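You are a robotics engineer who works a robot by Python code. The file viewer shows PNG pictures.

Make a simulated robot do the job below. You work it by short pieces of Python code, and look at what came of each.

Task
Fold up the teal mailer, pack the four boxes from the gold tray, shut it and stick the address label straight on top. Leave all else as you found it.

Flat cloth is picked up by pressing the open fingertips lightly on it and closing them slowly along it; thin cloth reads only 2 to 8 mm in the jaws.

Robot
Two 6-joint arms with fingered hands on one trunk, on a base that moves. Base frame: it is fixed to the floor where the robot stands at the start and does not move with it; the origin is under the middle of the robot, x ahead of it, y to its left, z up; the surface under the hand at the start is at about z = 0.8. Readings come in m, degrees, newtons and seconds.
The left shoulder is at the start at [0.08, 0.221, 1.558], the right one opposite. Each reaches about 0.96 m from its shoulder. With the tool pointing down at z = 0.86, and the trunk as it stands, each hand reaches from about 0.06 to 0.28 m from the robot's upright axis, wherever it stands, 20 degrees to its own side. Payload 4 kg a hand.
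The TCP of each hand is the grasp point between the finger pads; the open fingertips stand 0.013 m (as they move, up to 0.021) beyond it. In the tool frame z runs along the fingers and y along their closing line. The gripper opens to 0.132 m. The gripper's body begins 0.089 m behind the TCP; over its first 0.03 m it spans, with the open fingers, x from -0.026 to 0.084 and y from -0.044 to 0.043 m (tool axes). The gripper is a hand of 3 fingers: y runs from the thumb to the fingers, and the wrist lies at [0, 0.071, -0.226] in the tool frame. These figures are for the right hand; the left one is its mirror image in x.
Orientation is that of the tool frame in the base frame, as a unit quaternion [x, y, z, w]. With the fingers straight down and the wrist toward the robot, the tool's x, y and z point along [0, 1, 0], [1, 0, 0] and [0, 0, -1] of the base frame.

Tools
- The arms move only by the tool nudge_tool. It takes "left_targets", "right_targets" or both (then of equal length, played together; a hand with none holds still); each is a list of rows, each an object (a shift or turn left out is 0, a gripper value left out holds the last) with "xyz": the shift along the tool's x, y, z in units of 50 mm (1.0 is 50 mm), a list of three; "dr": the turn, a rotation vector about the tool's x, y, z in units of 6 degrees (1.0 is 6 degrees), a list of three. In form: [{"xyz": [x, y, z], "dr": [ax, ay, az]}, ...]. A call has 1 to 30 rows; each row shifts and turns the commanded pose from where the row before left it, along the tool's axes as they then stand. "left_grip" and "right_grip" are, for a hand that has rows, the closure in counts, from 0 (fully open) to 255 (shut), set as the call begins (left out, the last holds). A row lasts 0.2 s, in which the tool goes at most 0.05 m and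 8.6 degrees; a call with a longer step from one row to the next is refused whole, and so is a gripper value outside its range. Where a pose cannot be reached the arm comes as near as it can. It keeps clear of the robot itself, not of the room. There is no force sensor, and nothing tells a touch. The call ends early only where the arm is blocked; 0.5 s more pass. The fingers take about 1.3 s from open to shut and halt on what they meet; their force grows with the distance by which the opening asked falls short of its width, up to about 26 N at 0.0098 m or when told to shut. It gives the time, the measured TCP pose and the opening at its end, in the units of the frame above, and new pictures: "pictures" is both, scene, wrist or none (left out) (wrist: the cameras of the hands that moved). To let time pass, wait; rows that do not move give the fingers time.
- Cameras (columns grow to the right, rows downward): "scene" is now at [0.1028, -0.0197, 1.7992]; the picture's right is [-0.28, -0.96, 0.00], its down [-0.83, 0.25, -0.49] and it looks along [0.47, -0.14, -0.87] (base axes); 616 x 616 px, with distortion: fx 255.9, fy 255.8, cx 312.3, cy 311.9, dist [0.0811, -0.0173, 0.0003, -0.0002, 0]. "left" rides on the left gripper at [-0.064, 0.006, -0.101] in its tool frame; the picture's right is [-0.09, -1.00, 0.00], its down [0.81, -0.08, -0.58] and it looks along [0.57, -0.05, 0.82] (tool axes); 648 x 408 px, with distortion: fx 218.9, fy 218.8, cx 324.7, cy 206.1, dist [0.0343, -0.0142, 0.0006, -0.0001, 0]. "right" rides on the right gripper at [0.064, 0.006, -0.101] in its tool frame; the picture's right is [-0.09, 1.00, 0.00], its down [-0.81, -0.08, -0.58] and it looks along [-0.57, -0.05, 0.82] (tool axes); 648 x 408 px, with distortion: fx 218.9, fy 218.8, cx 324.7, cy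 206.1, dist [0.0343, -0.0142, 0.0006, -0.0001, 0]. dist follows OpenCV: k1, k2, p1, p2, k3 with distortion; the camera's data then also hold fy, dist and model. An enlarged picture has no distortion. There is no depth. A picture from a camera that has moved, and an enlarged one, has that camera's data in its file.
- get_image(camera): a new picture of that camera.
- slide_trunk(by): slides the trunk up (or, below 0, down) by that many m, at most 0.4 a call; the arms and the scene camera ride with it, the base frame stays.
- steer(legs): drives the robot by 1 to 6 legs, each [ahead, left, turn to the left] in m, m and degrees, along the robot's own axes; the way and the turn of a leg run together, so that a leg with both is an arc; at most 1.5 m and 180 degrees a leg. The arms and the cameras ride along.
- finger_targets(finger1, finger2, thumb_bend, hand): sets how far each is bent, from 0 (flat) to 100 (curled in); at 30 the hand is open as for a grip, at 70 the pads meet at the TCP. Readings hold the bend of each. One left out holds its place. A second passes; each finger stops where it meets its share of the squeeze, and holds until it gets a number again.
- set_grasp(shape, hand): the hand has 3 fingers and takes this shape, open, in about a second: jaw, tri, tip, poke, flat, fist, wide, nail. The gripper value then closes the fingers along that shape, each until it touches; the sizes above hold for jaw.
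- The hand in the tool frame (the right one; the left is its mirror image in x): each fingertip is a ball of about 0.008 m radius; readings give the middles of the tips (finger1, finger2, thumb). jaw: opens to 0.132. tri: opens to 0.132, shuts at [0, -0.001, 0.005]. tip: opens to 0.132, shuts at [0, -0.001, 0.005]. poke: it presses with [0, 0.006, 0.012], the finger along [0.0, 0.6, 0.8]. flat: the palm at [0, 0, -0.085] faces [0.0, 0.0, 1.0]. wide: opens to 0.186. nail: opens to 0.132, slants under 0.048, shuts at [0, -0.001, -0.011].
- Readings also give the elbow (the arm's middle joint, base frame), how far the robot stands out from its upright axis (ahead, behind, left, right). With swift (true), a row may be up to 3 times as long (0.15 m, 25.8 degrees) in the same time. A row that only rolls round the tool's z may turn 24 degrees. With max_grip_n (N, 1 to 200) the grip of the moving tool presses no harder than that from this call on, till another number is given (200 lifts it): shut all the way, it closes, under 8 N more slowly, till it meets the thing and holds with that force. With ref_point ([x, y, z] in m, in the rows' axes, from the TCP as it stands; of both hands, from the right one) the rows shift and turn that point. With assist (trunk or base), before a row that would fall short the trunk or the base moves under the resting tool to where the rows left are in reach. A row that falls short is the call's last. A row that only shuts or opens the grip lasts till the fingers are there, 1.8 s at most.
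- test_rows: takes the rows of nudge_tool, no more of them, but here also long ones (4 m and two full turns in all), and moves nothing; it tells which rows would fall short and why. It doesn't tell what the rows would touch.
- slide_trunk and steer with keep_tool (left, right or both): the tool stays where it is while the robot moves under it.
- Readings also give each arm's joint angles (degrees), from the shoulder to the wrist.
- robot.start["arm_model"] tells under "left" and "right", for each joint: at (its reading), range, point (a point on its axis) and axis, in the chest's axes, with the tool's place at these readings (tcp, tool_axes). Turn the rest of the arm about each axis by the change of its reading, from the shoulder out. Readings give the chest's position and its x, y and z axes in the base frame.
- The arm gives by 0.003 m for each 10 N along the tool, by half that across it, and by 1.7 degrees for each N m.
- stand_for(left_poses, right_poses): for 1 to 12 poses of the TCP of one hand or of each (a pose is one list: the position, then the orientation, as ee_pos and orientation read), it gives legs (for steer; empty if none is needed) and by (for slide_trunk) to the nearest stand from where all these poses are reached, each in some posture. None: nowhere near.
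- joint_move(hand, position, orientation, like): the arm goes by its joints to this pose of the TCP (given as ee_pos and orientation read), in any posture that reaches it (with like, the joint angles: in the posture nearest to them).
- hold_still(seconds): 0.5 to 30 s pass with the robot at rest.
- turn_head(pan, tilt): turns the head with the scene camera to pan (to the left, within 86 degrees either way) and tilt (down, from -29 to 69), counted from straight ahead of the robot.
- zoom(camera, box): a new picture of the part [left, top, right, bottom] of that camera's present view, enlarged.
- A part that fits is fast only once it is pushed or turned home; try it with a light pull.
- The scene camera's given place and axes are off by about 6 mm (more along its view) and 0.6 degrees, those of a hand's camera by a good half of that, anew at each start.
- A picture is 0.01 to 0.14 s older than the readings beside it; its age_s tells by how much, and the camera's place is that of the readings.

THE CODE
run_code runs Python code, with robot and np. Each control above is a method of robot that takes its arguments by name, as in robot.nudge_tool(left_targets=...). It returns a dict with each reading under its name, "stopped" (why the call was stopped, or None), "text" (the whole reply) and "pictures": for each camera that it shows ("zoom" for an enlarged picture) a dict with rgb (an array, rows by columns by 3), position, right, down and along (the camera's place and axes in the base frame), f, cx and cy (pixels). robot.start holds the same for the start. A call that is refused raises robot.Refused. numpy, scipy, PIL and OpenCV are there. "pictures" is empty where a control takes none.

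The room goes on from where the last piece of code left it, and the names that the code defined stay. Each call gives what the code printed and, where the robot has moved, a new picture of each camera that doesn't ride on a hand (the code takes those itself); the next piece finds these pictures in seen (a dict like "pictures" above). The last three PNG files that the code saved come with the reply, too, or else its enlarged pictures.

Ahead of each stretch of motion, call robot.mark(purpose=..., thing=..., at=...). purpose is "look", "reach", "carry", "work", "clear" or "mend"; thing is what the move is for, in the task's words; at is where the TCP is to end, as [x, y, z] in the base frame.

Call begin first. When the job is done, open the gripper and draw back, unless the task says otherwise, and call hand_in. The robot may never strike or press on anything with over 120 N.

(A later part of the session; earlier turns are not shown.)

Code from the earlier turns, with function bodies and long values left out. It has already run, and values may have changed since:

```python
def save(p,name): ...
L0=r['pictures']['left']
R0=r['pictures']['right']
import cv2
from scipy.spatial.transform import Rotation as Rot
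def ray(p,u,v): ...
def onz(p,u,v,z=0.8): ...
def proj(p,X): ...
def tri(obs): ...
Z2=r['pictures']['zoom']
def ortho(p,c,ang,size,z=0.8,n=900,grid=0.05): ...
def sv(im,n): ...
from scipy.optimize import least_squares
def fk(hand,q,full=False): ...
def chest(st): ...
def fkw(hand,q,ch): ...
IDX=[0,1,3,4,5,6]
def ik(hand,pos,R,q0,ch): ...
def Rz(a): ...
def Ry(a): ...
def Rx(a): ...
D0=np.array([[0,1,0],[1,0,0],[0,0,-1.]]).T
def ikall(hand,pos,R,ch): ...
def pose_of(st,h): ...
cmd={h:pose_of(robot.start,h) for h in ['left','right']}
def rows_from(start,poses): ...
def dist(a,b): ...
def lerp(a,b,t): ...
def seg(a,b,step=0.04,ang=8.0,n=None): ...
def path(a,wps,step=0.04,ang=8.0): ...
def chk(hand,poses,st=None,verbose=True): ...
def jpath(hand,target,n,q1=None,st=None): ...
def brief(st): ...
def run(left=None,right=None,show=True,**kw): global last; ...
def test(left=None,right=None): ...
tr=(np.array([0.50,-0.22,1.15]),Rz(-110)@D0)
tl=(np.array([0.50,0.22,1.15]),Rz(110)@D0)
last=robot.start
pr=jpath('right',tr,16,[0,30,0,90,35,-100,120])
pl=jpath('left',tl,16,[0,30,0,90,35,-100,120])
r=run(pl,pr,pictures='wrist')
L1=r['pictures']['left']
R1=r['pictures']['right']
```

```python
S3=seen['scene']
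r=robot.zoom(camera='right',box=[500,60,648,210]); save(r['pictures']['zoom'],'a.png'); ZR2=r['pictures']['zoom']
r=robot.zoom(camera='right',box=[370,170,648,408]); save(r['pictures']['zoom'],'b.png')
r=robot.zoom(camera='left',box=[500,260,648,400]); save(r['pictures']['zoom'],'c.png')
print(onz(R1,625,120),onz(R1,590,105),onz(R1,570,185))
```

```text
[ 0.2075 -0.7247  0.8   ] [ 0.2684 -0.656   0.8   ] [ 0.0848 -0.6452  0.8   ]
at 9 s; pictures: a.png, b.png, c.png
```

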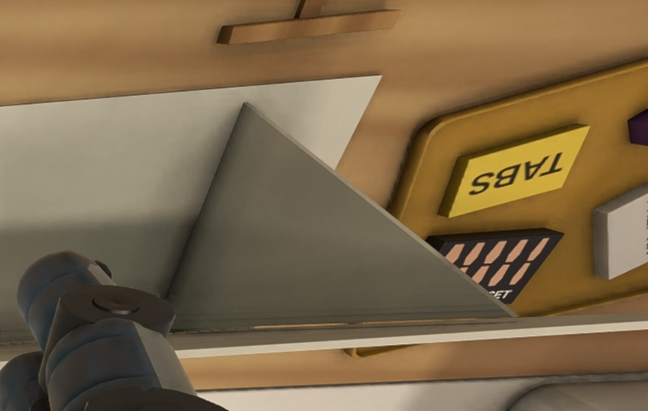

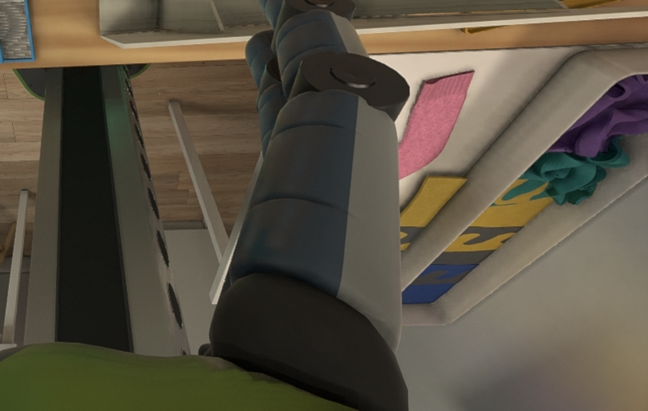

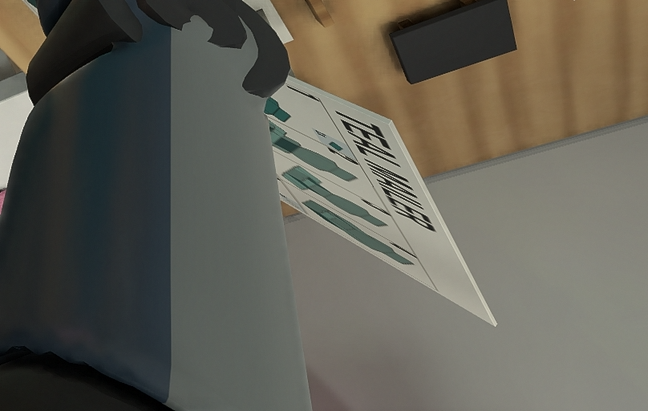

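```python
ANG=-21.4
U=Rz(ANG)@np.array([1,0,0.]); V=Rz(ANG)@np.array([0,1,0.]); Zv=np.array([0,0,1.])
def leg_to(x,y,hd,st=None):
    st=st or last; x0,y0,h0=st['robot x, y, heading']; th=hd-h0
    d=Rz(-(h0+th/2))@np.array([x-x0,y-y0,0]); s=np.sinc(np.radians(th)/2/np.pi)
    return [float(d[0]/s),float(d[1]/s),float(th)]
def sync(st=None):
    st=st or last
    for h in ['left','right']: cmd[h]=pose_of(st,h)
tgt=-0.02*U+0.356*V
lg=leg_to(tgt[0],tgt[1],ANG); print(tgt,lg)
robot.mark(purpose='reach',thing='teal mailer',at=(tgt+0.5*U-0.22*V+1.15*Zv).tolist())
last=robot.steer(legs=[lg]); sync(); print(last['text'])
last=robot.turn_head(pan=-35,tilt=58); S4=last['pictures']['scene']
```

```text
[0.1113 0.3388 0.    ] [0.04643938121689177, 0.35272657919987344, -21.2]
time: 11.2
left_ee_pos: [0.6509, 0.3635, 1.1519]
left_orientation: [0.01, 1.0, 0.001, -0.001]
left_grip_width: 0.1319
left_shape: jaw
left_bend: [30.0, 30.0, 30.0]
left_fingertips: [[-0.0122, 0.0732, 0.0048], [0.0121, 0.0736, 0.0049], [0.0002, -0.0745, 0.0038]]
left_joint angles: [9.7, 10.1, 0.0, 118.3, 43.3, -112.6, 123.4]
left_elbow: [0.3644, 0.4942, 1.1953]
right_ee_pos: [0.493, -0.0476, 1.1496]
right_orientation: [0.936, -0.351, 0.002, -0.002]
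right_grip_width: 0.132
right_shape: jaw
right_bend: [30.0, 30.0, 30.0]
right_fingertips: [[0.0121, 0.0745, 0.0049], [-0.0116, 0.0738, 0.0049], [-0.0001, -0.0754, 0.0049]]
right_joint angles: [9.6, 9.8, 0.0, 118.1, 43.1, -112.1, 122.9]
right_elbow: [0.1933, 0.0504, 1.1985]
trunk travel left (down, up): [-0.811, 0.029]
robot x, y, heading: [0.111, 0.3397, -21.6]
stands out: [0.581, 0.29, 0.343, 0.347]
chest position: [0.1112, 0.3345, 1.5583]
chest axes: [[0.9326, -0.3609, -0.0017], [0.3609, 0.9326, 0.0018], [0.001, -0.0023, 1.0]]
head pan, tilt: [34.8, 45.0]
at 13 s; pictures: scene
```

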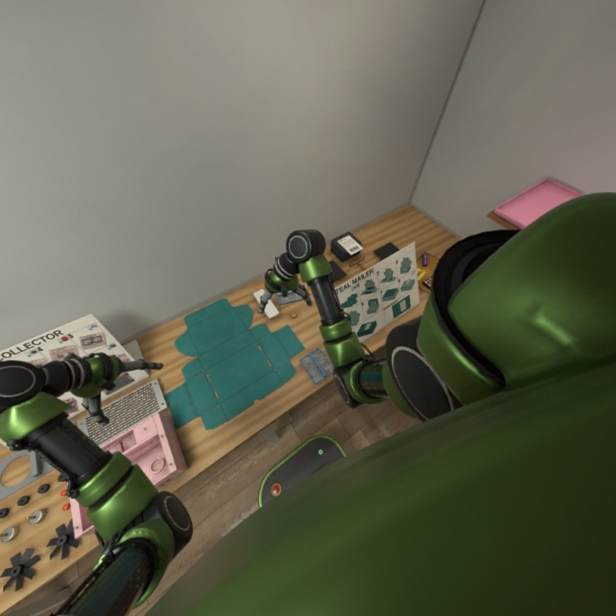

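```python
r=robot.zoom(camera='scene',box=[325,238,429,342]); save(r['pictures']['zoom'],'a.png'); ZS=r['pictures']['zoom']
r=robot.zoom(camera='scene',box=[140,285,310,455]); save(r['pictures']['zoom'],'c.png'); ZB=r['pictures']['zoom']
```

```text
at 13 s; pictures: a.png, c.png
```

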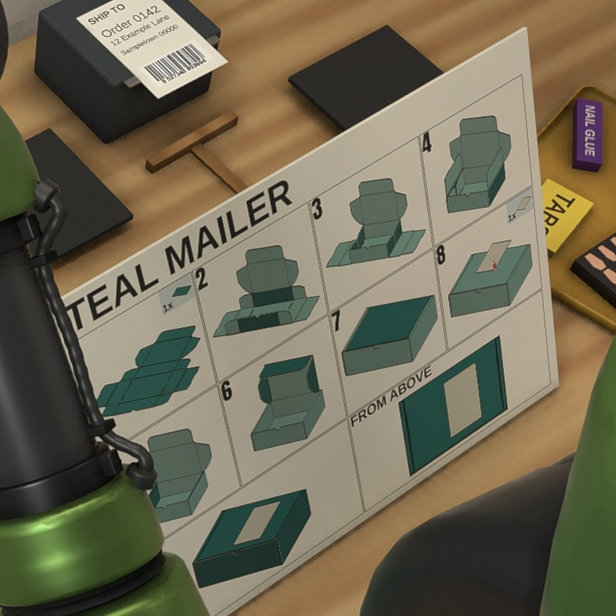

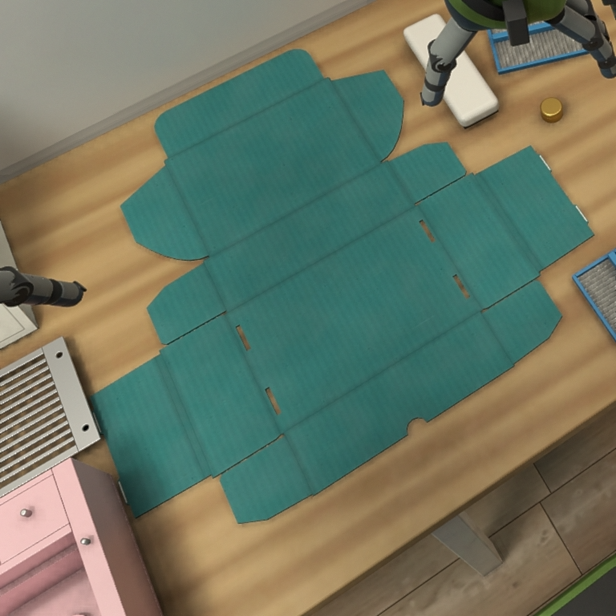

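```python
src=np.float32([[196,271],[521,74],[548,387],[362,511]])
# grid corners: top of line between 1|2, top right, bottom right, bottom middle
dst=np.float32([[375,100],[1400,100],[1400,900],[717,900]])
H=cv2.getPerspectiveTransform(src,dst)
sv(cv2.warpPerspective(ZS['rgb'],H,(1450,950),flags=cv2.INTER_CUBIC),'a.png')
O=0.530*U+0.356*V
sv(ortho(ZB,O+0.08*U,ANG,0.66,n=1100),'b.png')
```

```text
at 13 s; pictures: a.png, b.png
```

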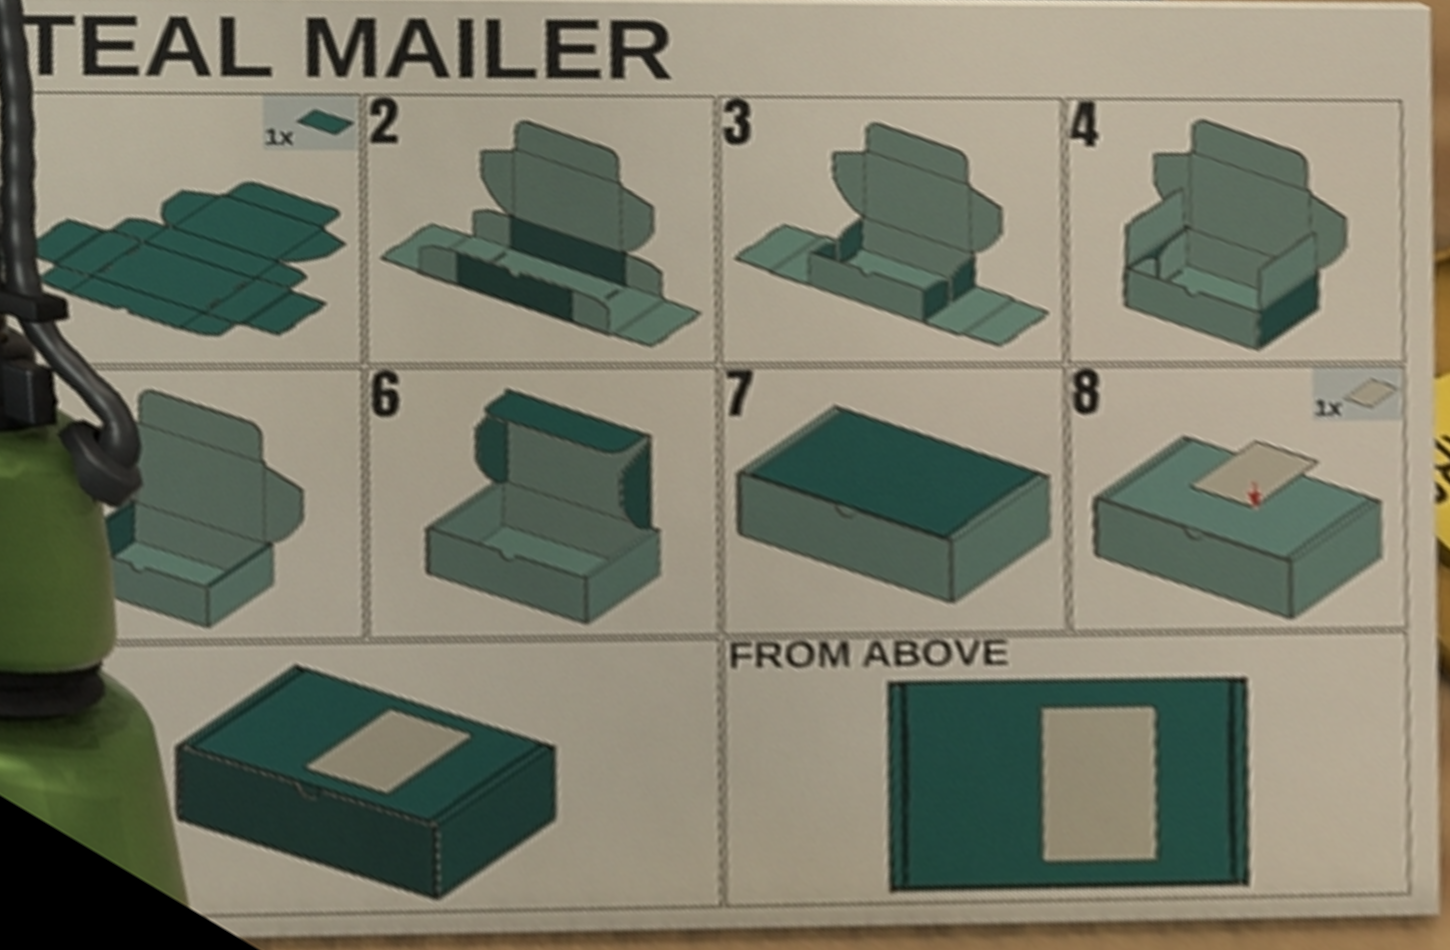

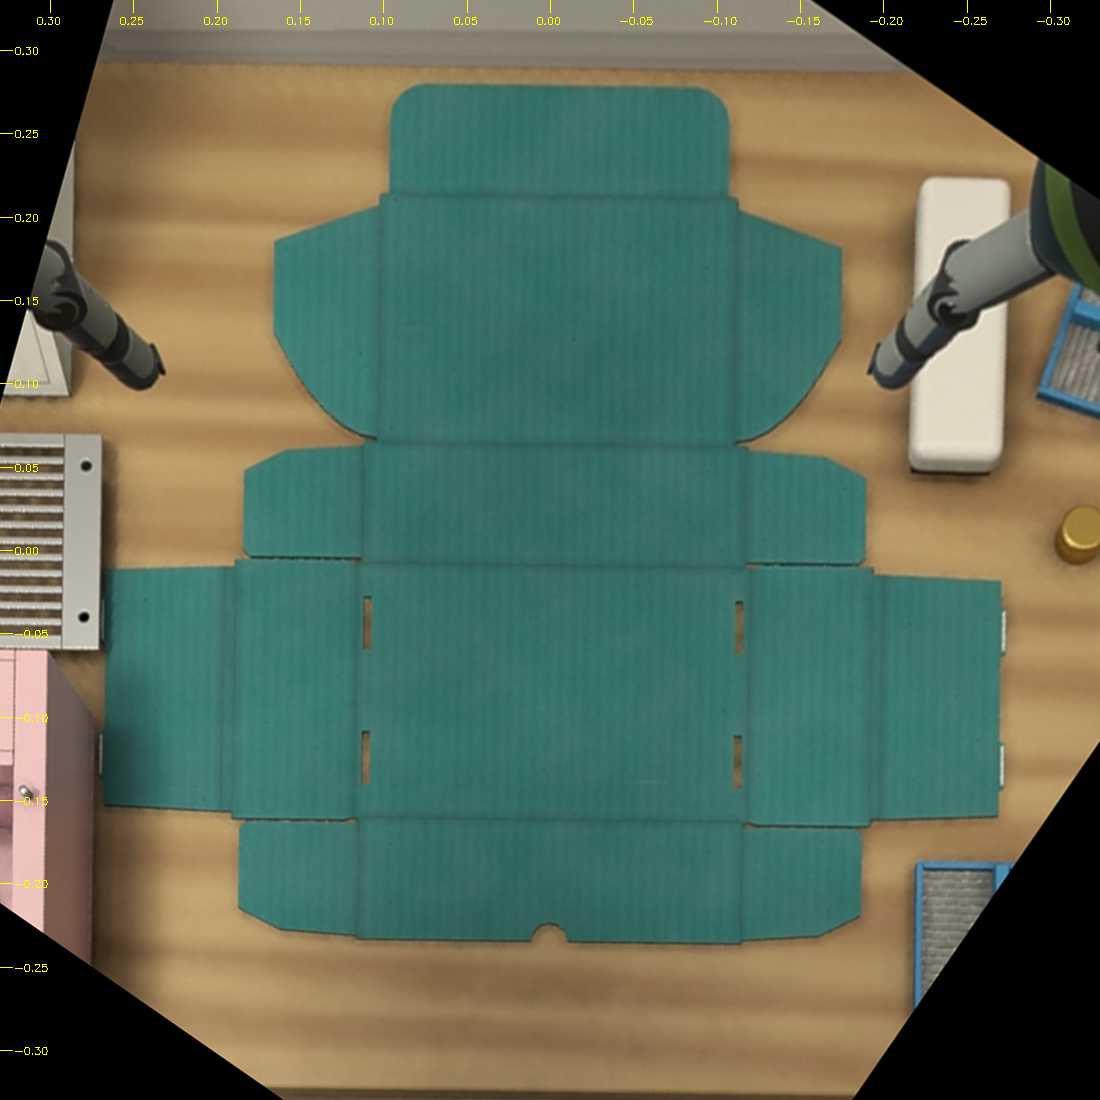

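```python
r=robot.zoom(camera='right',box=[400,130,540,230]); save(r['pictures']['zoom'],'a.png')
r=robot.zoom(camera='scene',box=[60,335,170,445]); save(r['pictures']['zoom'],'b.png')
r=robot.get_image(camera='left'); save(r['pictures']['left'],'c.png'); L2=r['pictures']['left']
r=robot.get_image(camera='right'); R2=r['pictures']['right']
```

```text
at 13 s; pictures: a.png, b.png, c.png
```

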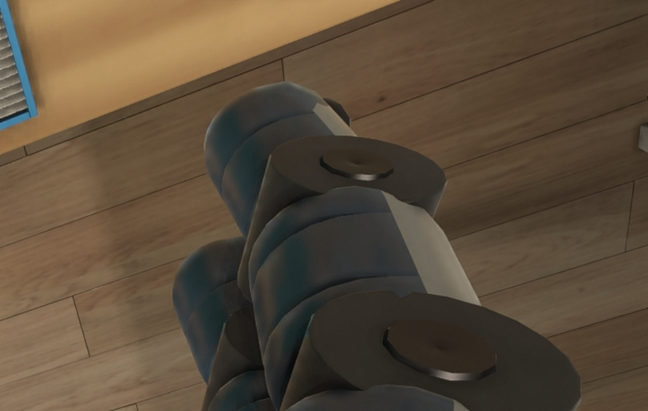

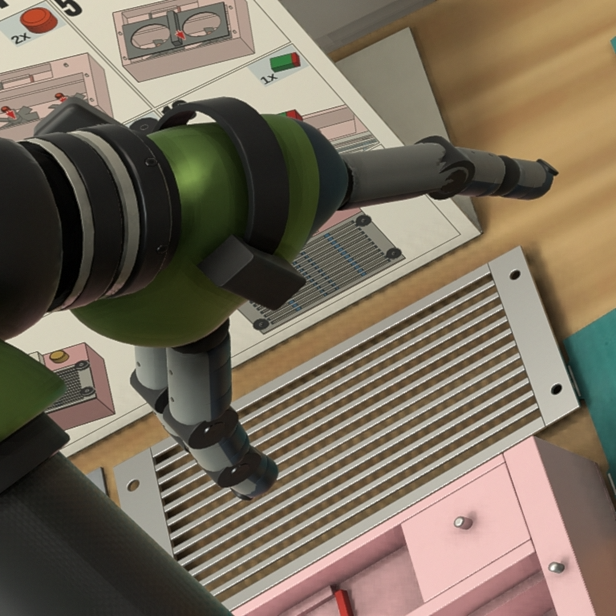

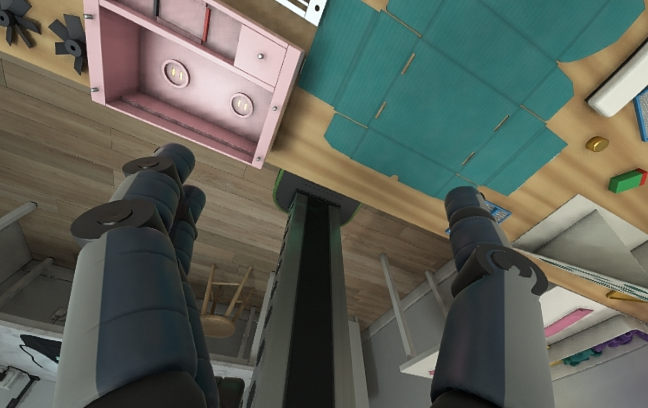

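```python
robot.mark(purpose='reach',thing='teal mailer',at=[0.493,-0.048,0.99])
last=robot.turn_head(pan=0,tilt=55)
last=robot.slide_trunk(by=-0.16)
last=robot.set_grasp(shape='nail',hand='right'); sync(); print(last['text'])
r=robot.get_image(camera='right'); save(r['pictures']['right'],'a.png'); R3=r['pictures']['right']
r=robot.get_image(camera='left'); save(r['pictures']['left'],'b.png'); L3=r['pictures']['left']
```

```text
time: 17.7
left_ee_pos: [0.6523, 0.3666, 0.9904]
left_orientation: [0.01, 1.0, 0.0, -0.001]
left_grip_width: 0.1319
left_shape: jaw
left_bend: [30.0, 30.0, 30.0]
left_fingertips: [[-0.0122, 0.0732, 0.0048], [0.0121, 0.0736, 0.0049], [0.0002, -0.0745, 0.0038]]
left_joint angles: [9.7, 10.0, 0.0, 118.0, 43.2, -112.4, 123.1]
left_elbow: [0.3637, 0.4917, 1.0382]
right_ee_pos: [0.4939, -0.0466, 0.9893]
right_orientation: [0.936, -0.351, 0.002, -0.001]
right_grip_width: 0.132
right_shape: nail
right_bend: [30.0, 30.0, 30.0]
right_fingertips: [[0.0121, 0.0745, 0.0049], [-0.0116, 0.0738, 0.0049], [-0.0001, -0.0754, 0.0049]]
right_joint angles: [9.6, 9.7, 0.0, 117.9, 43.1, -111.9, 122.7]
right_elbow: [0.1928, 0.0476, 1.0356]
trunk travel left (down, up): [-0.651, 0.189]
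robot x, y, heading: [0.1111, 0.3399, -21.5]
stands out: [0.581, 0.29, 0.346, 0.345]
chest position: [0.1118, 0.337, 1.4007]
chest axes: [[0.9327, -0.3608, -0.0022], [0.3608, 0.9327, 0.0], [0.002, -0.0008, 1.0]]
head pan, tilt: [0.1, 55.1]
at 18 s; pictures: scene, a.png, b.png
```

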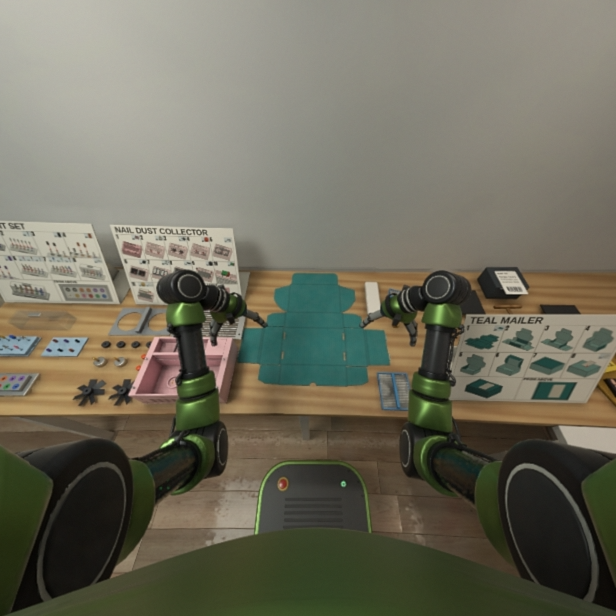

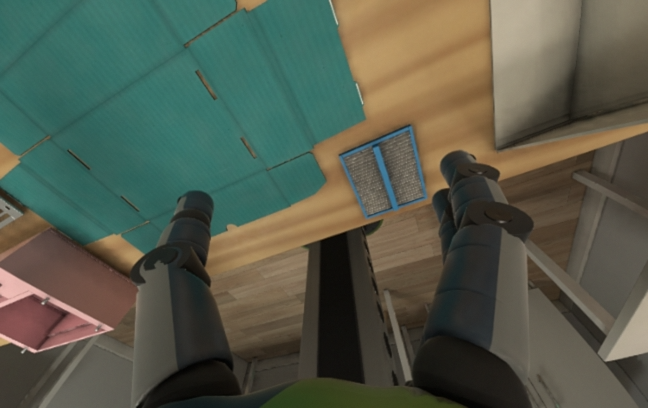

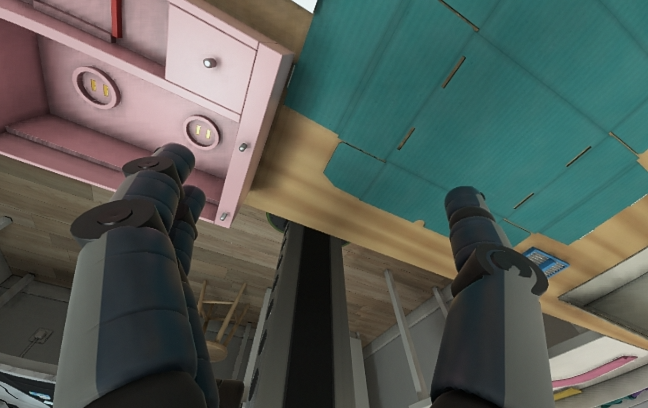

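```python
r=robot.zoom(camera='scene',box=[230,250,400,420]); ZB2=r['pictures']['zoom']
ANG=-22.2; U=Rz(ANG)@np.array([1,0,0.]); V=Rz(ANG)@np.array([0,1,0.])
print(O)
def teal(im):
    f=im.astype(np.float32)+1; s=f.sum(2)
    return np.clip(((f[...,1]-f[...,0])/s+0.06)/0.22,0,1)
def fitimg(tmpl,im,valid):
    W=np.eye(2,3,dtype=np.float32)
    for sg in [9,4,2]:
        a=cv2.GaussianBlur(teal(tmpl),(0,0),sg); b=cv2.GaussianBlur(teal(im),(0,0),sg)
        cc,W=cv2.findTransformECC(a,b,W,cv2.MOTION_AFFINE,(3,200,1e-6),valid,1)
    return cc,W
T=ortho(ZB2,O,ANG,0.6,n=1000,grid=0)
ims=[]
for nm,p in [('R3',R3),('L3',L3),('R2',R2),('L2',L2),('L0',L0),('R1',R1),('L1',L1)]:
    im=ortho(p,O,ANG,0.6,n=1000,grid=0); ims.append(im)
    f=im.astype(float); 
    tealm=(f[...,1]>f[...,0]*1.35)&(f[...,1]>f[...,2]*0.98)&(f[...,1]>60); wood=(f[...,0]>f[...,2]*1.4)&(f[...,0]>f[...,1]*1.05)&(f[...,1]>f[...,2]*1.25)
    ok=cv2.morphologyEx((tealm|wood).astype(np.uint8),cv2.MORPH_CLOSE,np.ones((9,9),np.uint8)); ok=cv2.erode(ok,np.ones((21,21),np.uint8))
    try:
        cc,W=fitimg(T,im,ok*255); c=W@np.array([500,500,1.])-500
        print(nm,'cam',np.array([(p['position']-O)@U,(p['position']-O)@V,p['position'][2]]),'cc %.3f'%cc,'du,dv',(-c[::-1]*0.6).round(1),W[:,:2].ravel())
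    except Exception as e: print(nm,'fail')
sv(ortho(ZB2,O,ANG,0.6,n=1000),'a.png'); sv(ortho(R3,O,ANG,0.6,n=1000),'b.png'); sv(ortho(L3,O,ANG,0.6,n=1000),'c.png')
```

```text
[0.6234 0.1381 0.    ]
R3 cam [ 0.0077 -0.2465  1.0897] cc 0.904 du,dv [-3.4  6.2] [ 1.001  -0.0029  0.0005  0.9853]
L3 cam [-0.0015  0.2507  1.0919] cc 0.925 du,dv [-0.5  1.4] [ 1.0203 -0.0033 -0.0148  0.9664]
R2 cam [ 0.0091 -0.2467  1.2488] cc 0.983 du,dv [-0.9  5.8] [ 0.998  -0.0027  0.0016  0.9948]
L2 cam [-0.0014  0.25    1.2536] cc 0.987 du,dv [8.6 1.7] [ 1.0195 -0.0024 -0.0087  1.0217]
L0 cam [-0.0223  0.0122  1.0443] cc 0.974 du,dv [3.8 2.3] [ 1.0304  0.009  -0.0019  1.0402]
R1 cam [ 0.0822 -0.3833  1.2489] cc 0.925 du,dv [-3.4  3.7] [ 0.9954 -0.0078 -0.0003  0.9924]
L1 cam [-0.105   0.0783  1.2535] cc 0.988 du,dv [7.1 9.1] [ 1.0181  0.0037 -0.0078  1.0237]
at 18 s; pictures: a.png, b.png, c.png
```

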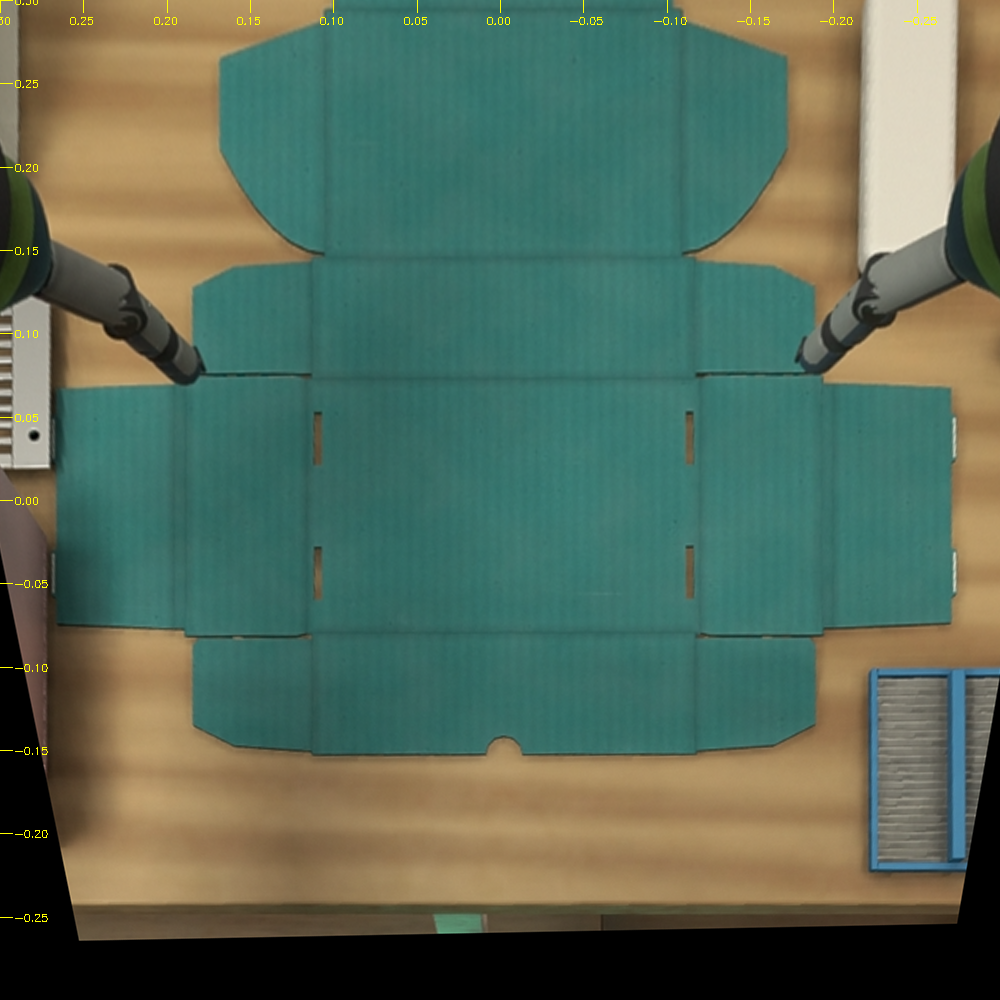

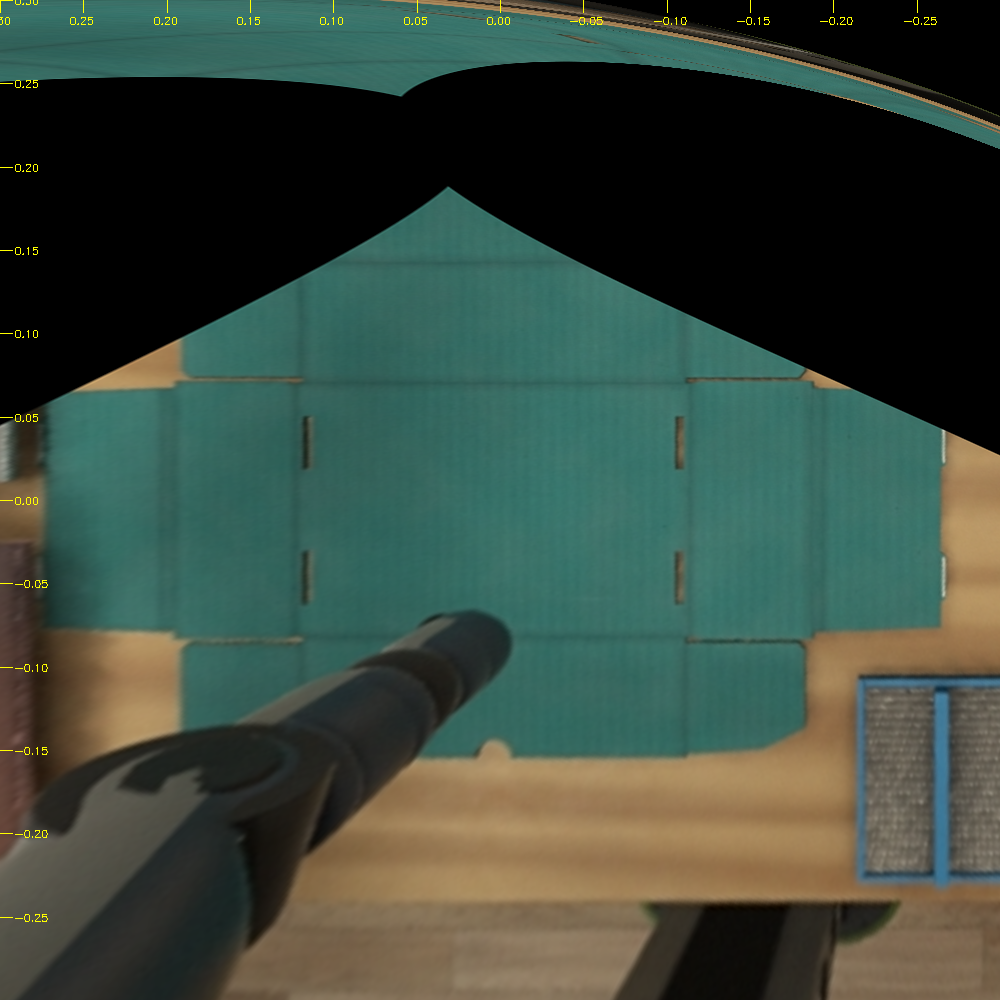

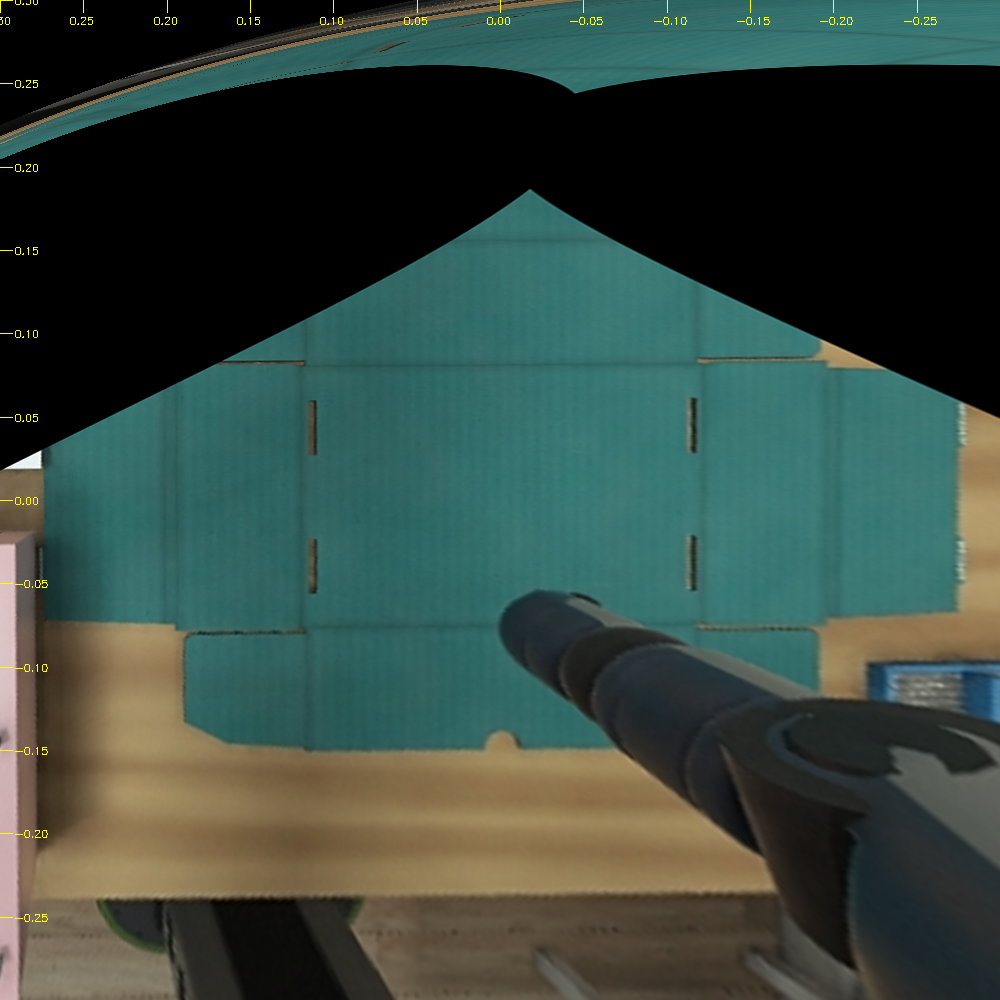

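```python
feat=[(318,438),(318,573),(690,438),(690,572),(504,742),(193,726),(815,726),(193,637),(815,637),(195,375),(815,375),(57,625),(951,623),(951,388),(320,255),(690,255),(220,70),(787,70),(193,287),(815,287),(311,637),(697,637),(311,375),(697,375)]
def px2w(x,y,z=0.8,size=0.6,n=1000,c=None):
    c=O if c is None else c
    return np.array([c[0],c[1],z])+U*(size/2-(y+.5)*size/n)+V*(size/2-(x+.5)*size/n)
Tt=cv2.GaussianBlur(teal(T),(0,0),1.5)
views=[('R3',R3,'right'),('R2',R2,'right'),('R1',R1,'right'),('R0',R0,'right'),('L3',L3,'left'),('L2',L2,'left'),('L1',L1,'left'),('L0',L0,'left'),('ZB2',ZB2,'scene'),('ZB',ZB,'scene'),('Z2',Z2,'scene')]
obs=[]
for nm,p,c in views:
    im=ortho(p,O,ANG,0.6,n=1000,grid=0); t=cv2.GaussianBlur(teal(im),(0,0),1.5); k=0
    for j,(x,y) in enumerate(feat):
        h=30;s=24
        if x-h-s<0 or y-h-s<0 or x+h+s>=1000: h=22;s=22
        if nm!='ZB2' and j in (9,10): continue
        win=t[y-h-s:y+h+s+1,x-h-s:x+h+s+1]
        if (im[y-h:y+h,x-h:x+h].sum(2)<30).mean()>0.02: continue
        m=cv2.matchTemplate(win,Tt[y-h:y+h+1,x-h:x+h+1],cv2.TM_CCOEFF_NORMED); _,mx,_,(a,b)=cv2.minMaxLoc(m)
        if mx<0.85 or a in(0,2*s) or b in(0,2*s): continue
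        da=0.5*(m[b,a-1]-m[b,a+1])/(m[b,a-1]-2*m[b,a]+m[b,a+1]); db=0.5*(m[b-1,a]-m[b+1,a])/(m[b-1,a]-2*m[b,a]+m[b+1,a])
        X=px2w(x+a+da-s,y+b+db-s); d=X-p['position']; d/=np.linalg.norm(d)
        Rc=np.stack([p['right'],p['down'],p['along']],1)
        obs.append((nm,c,j,np.array(p['position']),Rc,Rc.T@d)); k+=1
    print(nm,k,end='; ')
F0=np.array([px2w(x,y) for x,y in feat]); cams=['left','right','scene']; vn=[v[0] for v in views]
def res(x):
    cal=x[:18].reshape(3,6); z=x[18]; pv=x[19:19+3*len(vn)].reshape(-1,3); F=F0.copy(); F[:,:2]+=x[19+3*len(vn):].reshape(-1,2); F[:,2]=z
    out=[]
    for nm,c,j,P,Rc,d in obs:
        k=cal[cams.index(c)]; P2=P+Rc@k[:3]+pv[vn.index(nm)]; R2_=Rc@Rot.from_rotvec(k[3:]).as_matrix()
        e=F[j]-P2; e=R2_.T@e/np.linalg.norm(e); out+=list(np.cross(e,d)/(0.002 if c!='scene' else 0.0008))
    for i in range(3): out+=list(cal[i,:3]/(0.003 if i<2 else 0.005))+list(cal[i,3:]/(0.005 if i<2 else 0.009))
    for i,v in enumerate(views): out+=list(pv[i]/(0.0006 if v[2]!='scene' else 0.002))
    return np.r_[out,x[19+3*len(vn):]/0.02]
x0=np.zeros(19+3*len(vn)+2*len(feat)); x0[18]=0.8
s=least_squares(res,x0,loss='soft_l1',x_scale=0.003); x=s.x
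print('\nrms',np.sqrt(np.mean(s.fun[:3*len(obs)]**2))); print(x[:18].reshape(3,6)*[1000,1000,1000,57.3,57.3,57.3]); print('z',x[18]); print((x[19:19+3*len(vn)].reshape(-1,3)*1000).round(1))
CAL={c:x[:18].reshape(3,6)[i] for i,c in enumerate(cams)}; ZT=x[18]; PVS=x[19:19+3*len(vn)].reshape(-1,3)[vn.index('ZB2')]
F=F0.copy(); F[:,:2]+=x[19+3*len(vn):].reshape(-1,2)
print(np.c_[(F-O)@U,(F-O)@V])
```

```text
R3 13; R2 13; R1 15; R0 1; L3 13; L2 15; L1 10; L0 10; ZB2 24; ZB 22; Z2 15; 
rms 0.8100731545608355
[[ 0.8174 -2.3896  6.4701 -0.5047 -0.2622  0.4089]
 [ 1.74   -0.5542 -6.6092  0.0691  0.1021 -0.0044]
 [-2.3535 -1.1026 -3.9543  0.098  -0.0395  0.1003]]
z 0.8017637492781248
[[ 0.2  0.  -0.8]
 [-0.6  0.7  0.3]
 [ 0.2 -0.2  0.3]
 [ 0.2  0.4  0. ]
 [ 0.2 -0.5  0.9]
 [-0.1  0.8 -0.4]
 [-0.5 -0.7  0.1]
 [ 0.2 -0.7 -0.7]
 [ 0.   0.3 -0.1]
 [-0.6  0.3 -0.1]
 [ 0.1  0.5  0.9]]
[[ 0.0386  0.1127]
 [-0.0424  0.1127]
 [ 0.0383 -0.1112]
 [-0.0427 -0.1111]
 [-0.1449  0.001 ]
 [-0.1348  0.1883]
 [-0.1353 -0.1861]
 [-0.0812  0.1881]
 [-0.0816 -0.1862]
 [ 0.0768  0.1868]
 [ 0.076  -0.1864]
 [-0.0738  0.27  ]
 [-0.0733 -0.2681]
 [ 0.0678 -0.2685]
 [ 0.1486  0.1113]
 [ 0.1485 -0.1116]
 [ 0.2606  0.1717]
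 [ 0.2599 -0.1699]
 [ 0.1303  0.1872]
 [ 0.1289 -0.1866]
 [-0.0811  0.1176]
 [-0.0816 -0.1151]
 [ 0.0766  0.1171]
 [ 0.0762 -0.114 ]]
at 18 s; pictures: none, as the robot has not moved
```

```python
def calp(p,c):
    q=dict(p); k=CAL[c]; Rc=np.stack([p['right'],p['down'],p['along']],1)
    q['position']=np.array(p['position'])+Rc@k[:3]+(PVS if c=='scene' else 0); R_=Rc@Rot.from_rotvec(k[3:]).as_matrix()
    q['right'],q['down'],q['along']=R_.T; return q
def pic(c,name=None):
    p=calp(robot.get_image(camera=c)['pictures'][c],c)
    if name: save(p,name)
    return p
def zm(c,box,name=None):
    p=calp(robot.zoom(camera=c,box=[int(b) for b in box])['pictures']['zoom'],c)
    if name: save(p,name)
    return p
OB=O-0.002*U+0.0008*V; OB[2]=0.800; BANG=ANG
def bp(u,v,z): return OB+Rz(BANG)@np.array([u,v,z])
def tb(X): return Rz(-BANG)@(np.array(X)-OB)
def ori(psi,lean_u=0,lean_v=0,tx=0):
    # lean_u: the hand's top leans toward +u; lean_v: toward +v; tx: turn about the tool's own x
    return Rz(BANG)@Ry(lean_u)@Rx(-lean_v)@Rz(psi)@D0@Rx(tx)
def tips(h,st=None):
    st=st or last; P,R=pose_of(st,h); return np.array([tb(P+R@np.array(t)) for t in st[h+'_fingertips']])
ch=chest(last)
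for u in [-0.16,-0.05]:
  for v in [-0.09,-0.03]:
    for psi in [-135,-145,-155,-165,-180]:
        print(u,v,psi,[np.round(q[IDX]).astype(int).tolist() for q in ikall('right',bp(u,v,0.01),ori(psi),ch)])
print(tb(cmd['right'][0]),tb(cmd['left'][0]),tb(ch[0]))
```

```text
-0.16 -0.09 -135 [[-18, -17, 114, 19, -61, 150], [-18, -17, 114, -161, 61, -30]]
-0.16 -0.09 -145 [[-21, -17, 114, 10, -58, 164]]
-0.16 -0.09 -155 []
-0.16 -0.09 -165 [[-26, -17, 114, -9, -58, -166]]
-0.16 -0.09 -180 [[-29, -16, 113, -21, -63, -146], [-29, -16, 113, 159, 63, 34]]
-0.16 -0.03 -135 [[-29, -13, 111, 11, -59, 163]]
-0.16 -0.03 -145 []
-0.16 -0.03 -155 [[-34, -13, 111, -7, -58, -169]]
-0.16 -0.03 -165 [[-36, -12, 110, -16, -61, -155], [-36, -12, 110, 164, 61, 25]]
-0.16 -0.03 -180 [[-39, -11, 109, -27, -68, -136], [-39, -11, 109, 153, 68, 44]]
-0.05 -0.09 -135 [[-13, -1, 98, 22, -64, 145], [-13, -1, 98, -158, 64, -35]]
-0.05 -0.09 -145 [[-14, -1, 99, 14, -61, 158]]
-0.05 -0.09 -155 [[-16, -2, 100, 6, -59, 171]]
-0.05 -0.09 -165 []
-0.05 -0.09 -180 [[-21, -1, 99, -16, -61, -155], [-21, -1, 99, 164, 61, 25]]
-0.05 -0.03 -135 [[-21, 2, 95, 17, -61, 154], [-21, 2, 95, -163, 61, -26]]
-0.05 -0.03 -145 [[-23, 2, 96, 8, -59, 167]]
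-0.05 -0.03 -155 []
-0.05 -0.03 -165 [[-26, 2, 96, -9, -59, -166]]
-0.05 -0.03 -180 [[-29, 3, 95, -21, -63, -146], [-29, 3, 95, 159, 63, 34]]
[-0.0481 -0.2207  0.1893] [-0.0575  0.2217  0.1904] [-0.5468 -0.0099  0.6007]
at 18 s; pictures: none, as the robot has not moved
```

```python
def smooth(a,wps,step=0.03,ang=7.5):
    return path(a,wps,step,ang)
pl=path(cmd['left'],[(bp(0.0,0.12,0.13),ori(108)),(bp(0.015,0.075,0.04),ori(105))],0.025)
pr=path(cmd['right'],[(bp(-0.12,-0.12,0.12),ori(-128)),(bp(-0.155,-0.085,0.04),ori(-140))],0.025)
chk('left',pl);chk('right',pr)
robot.mark(purpose='reach',thing='front wall of the teal mailer',at=pr[-1][0].tolist())
r=run(pl,pr,left_grip=158,right_grip=197)
print(last['left_fingertips'],last['right_fingertips']); print(tips('left'),tips('right'))
R4=pic('right','a.png'); zm('right',[230,130,420,250],'b.png'); zm('scene',[255,290,375,410],'c.png');
```

```text
left n 11 worst 0.0000 min [  -9.   11.   84.   36. -109.  114.] max [  7.  15. 115.  42. -83. 122.] end [ -9.  15.  84.  37. -83. 114.]
right n 10 worst 0.0000 min [ -20.  -16.  118.   13. -108.  125.] max [  7.   7. 125.  41. -65. 159.] end [-20. -16. 118.  13. -65. 159.]
left [0.6645 0.2016 0.8402] err [ 0.5 -1.7  0.2] 0.2deg w 0.049 bend [55.0, 55.0, 55.0] q [-9.7, 14.3, 0.0, 85.4, 36.4, -82.7, 114.4]
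right [0.4455 0.1188 0.8398] err [-0.7 -0.6 -0.2] 0.3deg w 0.0293 bend [65.0, 65.0, 48.0] q [-20.1, -16.3, 0.0, 118.8, 13.4, -64.8, 159.6]
t 21.2 stopped None
[[-0.0122, 0.0327, 0.0052], [0.0121, 0.033, 0.005], [-0.0002, -0.0343, 0.004]] [[0.012, 0.0226, -0.0113], [-0.0116, 0.0231, -0.0109], [0.0, -0.0237, -0.0124]]
[[ 0.0194  0.1083  0.0351]
 [-0.0042  0.1023  0.0352]
 [ 0.0252  0.0405  0.0361]] [[-0.1649 -0.1096  0.0511]
 [-0.1805 -0.0918  0.0508]
 [-0.1372 -0.0706  0.0522]]
at 21 s; pictures: scene, a.png, b.png, c.png
```

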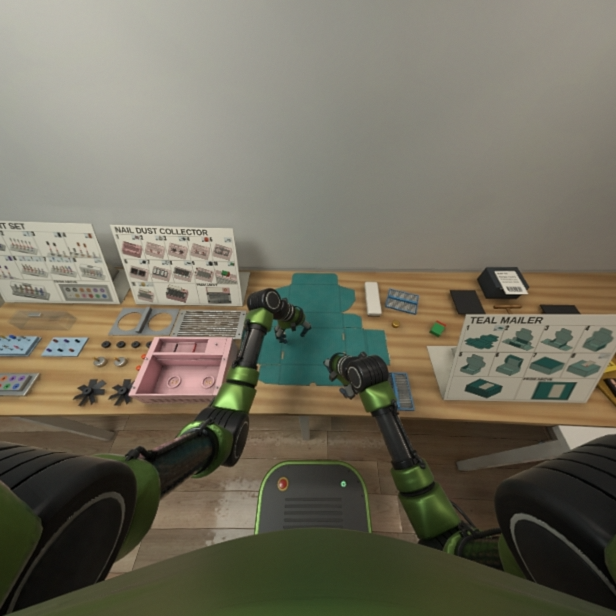

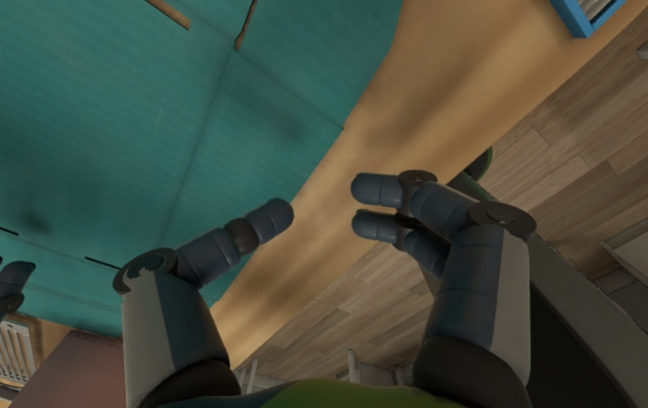

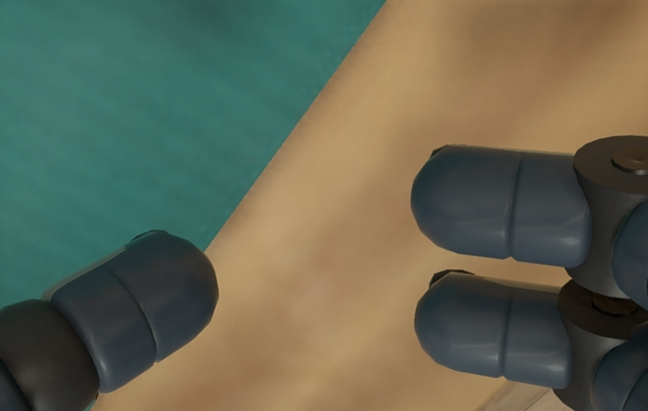

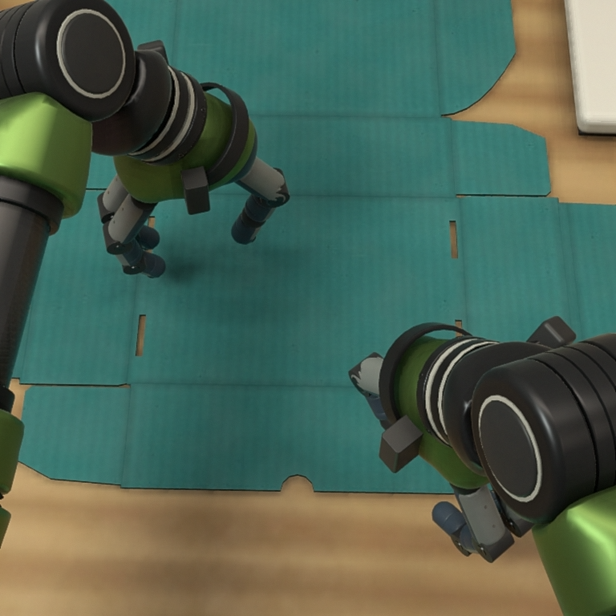

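```python
L4=pic('left','a.png')
P,R=pose_of(last,'right'); W=np.array([P+R@np.array(t) for t in last['right_fingertips']])
px=proj(L4,W); print(px); c=px.mean(0)
z1=zm('left',[c[0]-54,c[1]-34,c[0]+54,c[1]+34],'b.png'); print(proj(z1,W))
S=pic('scene'); c=proj(S,W).mean(0); z2=zm('scene',[c[0]-30,c[1]-30,c[0]+30,c[1]+30],'c.png'); print(proj(z2,W))
print(proj(R4,W))
```

```text
[[428.6403 384.2894]
 [406.2392 386.5547]
 [411.6934 371.0951]]
Traceback (most recent call last):
  File "code24", line 5, in <module>
    z1=zm('left',[c[0]-54,c[1]-34,c[0]+54,c[1]+34],'b.png'); print(proj(z1,W))
  File "code22", line 11, in zm
    p=calp(robot.zoom(camera=c,box=[int(b) for b in box])['pictures']['zoom'],c)
           ~~~~~~~~~~^^^^^^^^^^^^^^^^^^^^^^^^^^^^^^^^^^^^
Refused: 414 is not a number from 0 to 408
at 21 s; pictures: a.png
```

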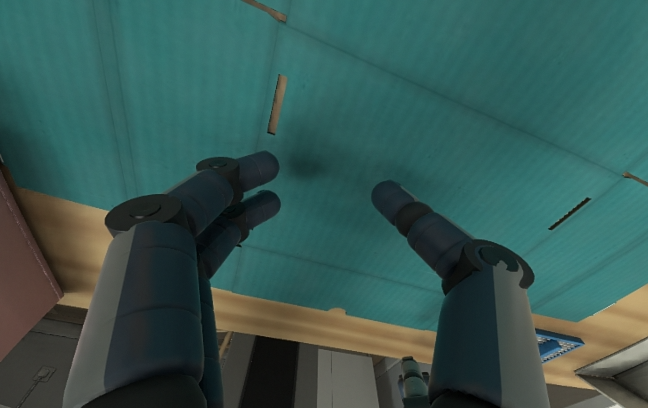

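```python
def zm(c,box,name=None):
    Wd,Ht=(616,616) if c=='scene' else (648,408); b=np.array(box,float)
    b[[0,2]]+=max(0,-b[0])-max(0,b[2]-Wd); b[[1,3]]+=max(0,-b[1])-max(0,b[3]-Ht)
    p=calp(robot.zoom(camera=c,box=[int(min(max(x,0),m)) for x,m in zip(b,[Wd,Ht,Wd,Ht])])['pictures']['zoom'],c)
    if name: save(p,name)
    return p
z1=zm('left',[c[0]-54,c[1]-34,c[0]+54,c[1]+34],'b.png'); print(proj(z1,W))
S=pic('scene'); c=proj(S,W).mean(0); z2=zm('scene',[c[0]-50,c[1]-50,c[0]+50,c[1]+50]); print(proj(z2,W))
a=proj(z2,W)[1].astype(int); sv(cv2.resize(z2['rgb'][a[1]-70:a[1]+70,a[0]-70:a[0]+70],None,fx=5,fy=5,interpolation=cv2.INTER_CUBIC),'c.png')
print(proj(R4,W))
z3=zm('right',[330,160,438,250],'a.png'); print(proj(z3,W))
```

```text
[[405.2399 266.5715]
 [271.2677 280.9449]
 [304.609  189.4262]]
[[348.526  320.0862]
 [315.2835 349.7959]
 [270.9685 265.8897]]
[[362.6121 185.0533]
 [363.1677 221.218 ]
 [276.0109 212.6373]]
[[ 228.1777  114.2073]
 [ 230.6984  279.2807]
 [-166.807   240.0924]]
at 21 s; pictures: b.png, c.png, a.png
```

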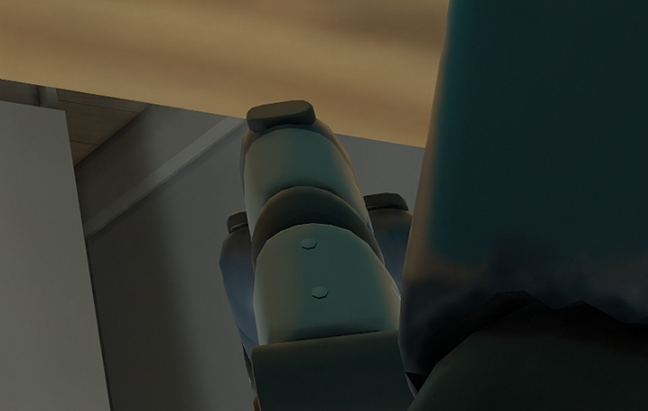

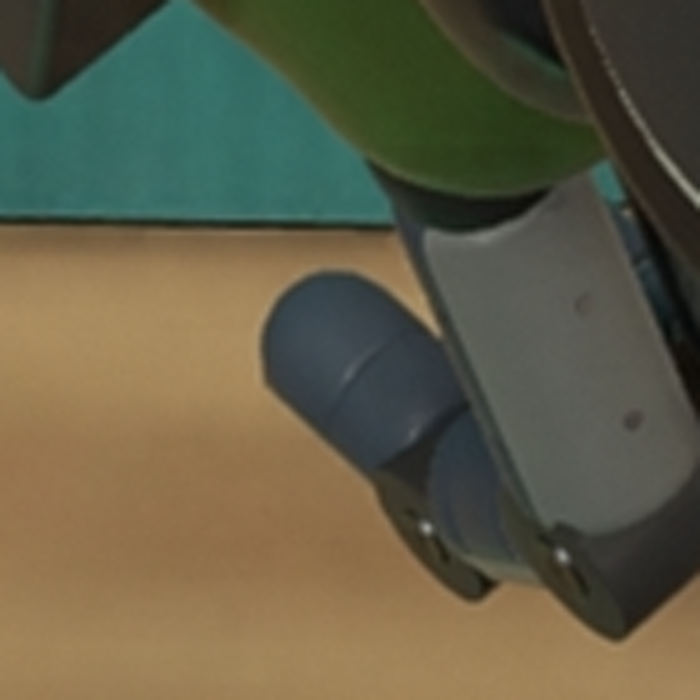

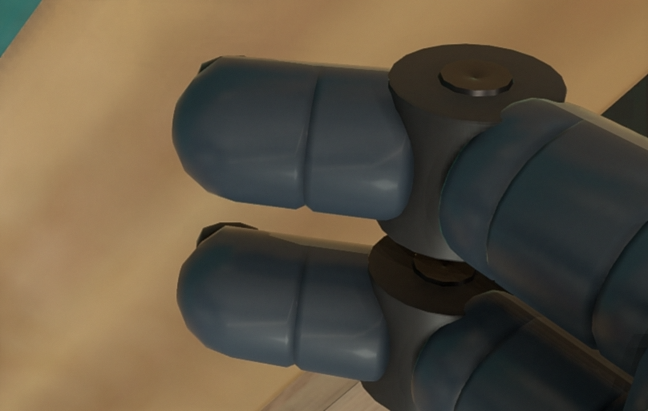

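```python
last=robot.finger_targets(thumb_bend=22,hand='right'); print(last['right_fingertips'],last['right_bend'])
sync()
pl=path(cmd['left'],[(bp(0.015,0.075,0.02),ori(105))],0.02)+path((bp(0.015,0.075,0.02),ori(105)),[(bp(0.015,0.075,0.0115),ori(105))],0.003)
a=(bp(-0.154,-0.073,0.006),ori(-140))
pr=path(cmd['right'],[a],0.018)+path(a,[(bp(-0.154,-0.073,-0.0025),ori(-140))],0.003)
robot.mark(purpose='reach',thing='front wall of the teal mailer',at=pr[-1][0].tolist())
r=run(pl,pr)
print(last['left_fingertips'],last['right_fingertips']); print(tips('left'),tips('right'))
R5=pic('right','a.png'); zm('right',[290,130,452,232],'b.png');
```

```text
[[0.012, 0.0226, -0.0113], [-0.0116, 0.0231, -0.0109], [0.0006, -0.0586, 0.006]] [65.0, 65.0, 37.0]
left [0.6631 0.2026 0.8166] err [-0.9 -0.7  5.1] 0.2deg w 0.0497 bend [55.0, 55.0, 55.0] q [-9.5, 14.5, 0.0, 81.0, 36.7, -79.4, 111.8]
right [0.452  0.131  0.8054] err [0.4 0.8 7.9] 2.5deg w 0.0945 bend [65.0, 65.0, 0.0] q [-22.1, -16.9, 0.0, 112.7, 13.1, -55.2, 159.8]
t 24.2 stopped None
[[-0.0122, 0.0327, 0.0052], [0.0121, 0.033, 0.005], [-0.0002, -0.0343, 0.004]] [[0.012, 0.0226, -0.0113], [-0.0116, 0.0231, -0.0109], [0.0005, -0.0842, -0.0001]]
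[[ 0.0177  0.1087  0.0115]
 [-0.0058  0.1027  0.0116]
 [ 0.0236  0.0409  0.0126]] [[-0.1641 -0.096   0.0158]
 [-0.1796 -0.0781  0.0152]
 [-0.089  -0.0187  0.0091]]
at 24 s; pictures: scene, a.png, b.png
```

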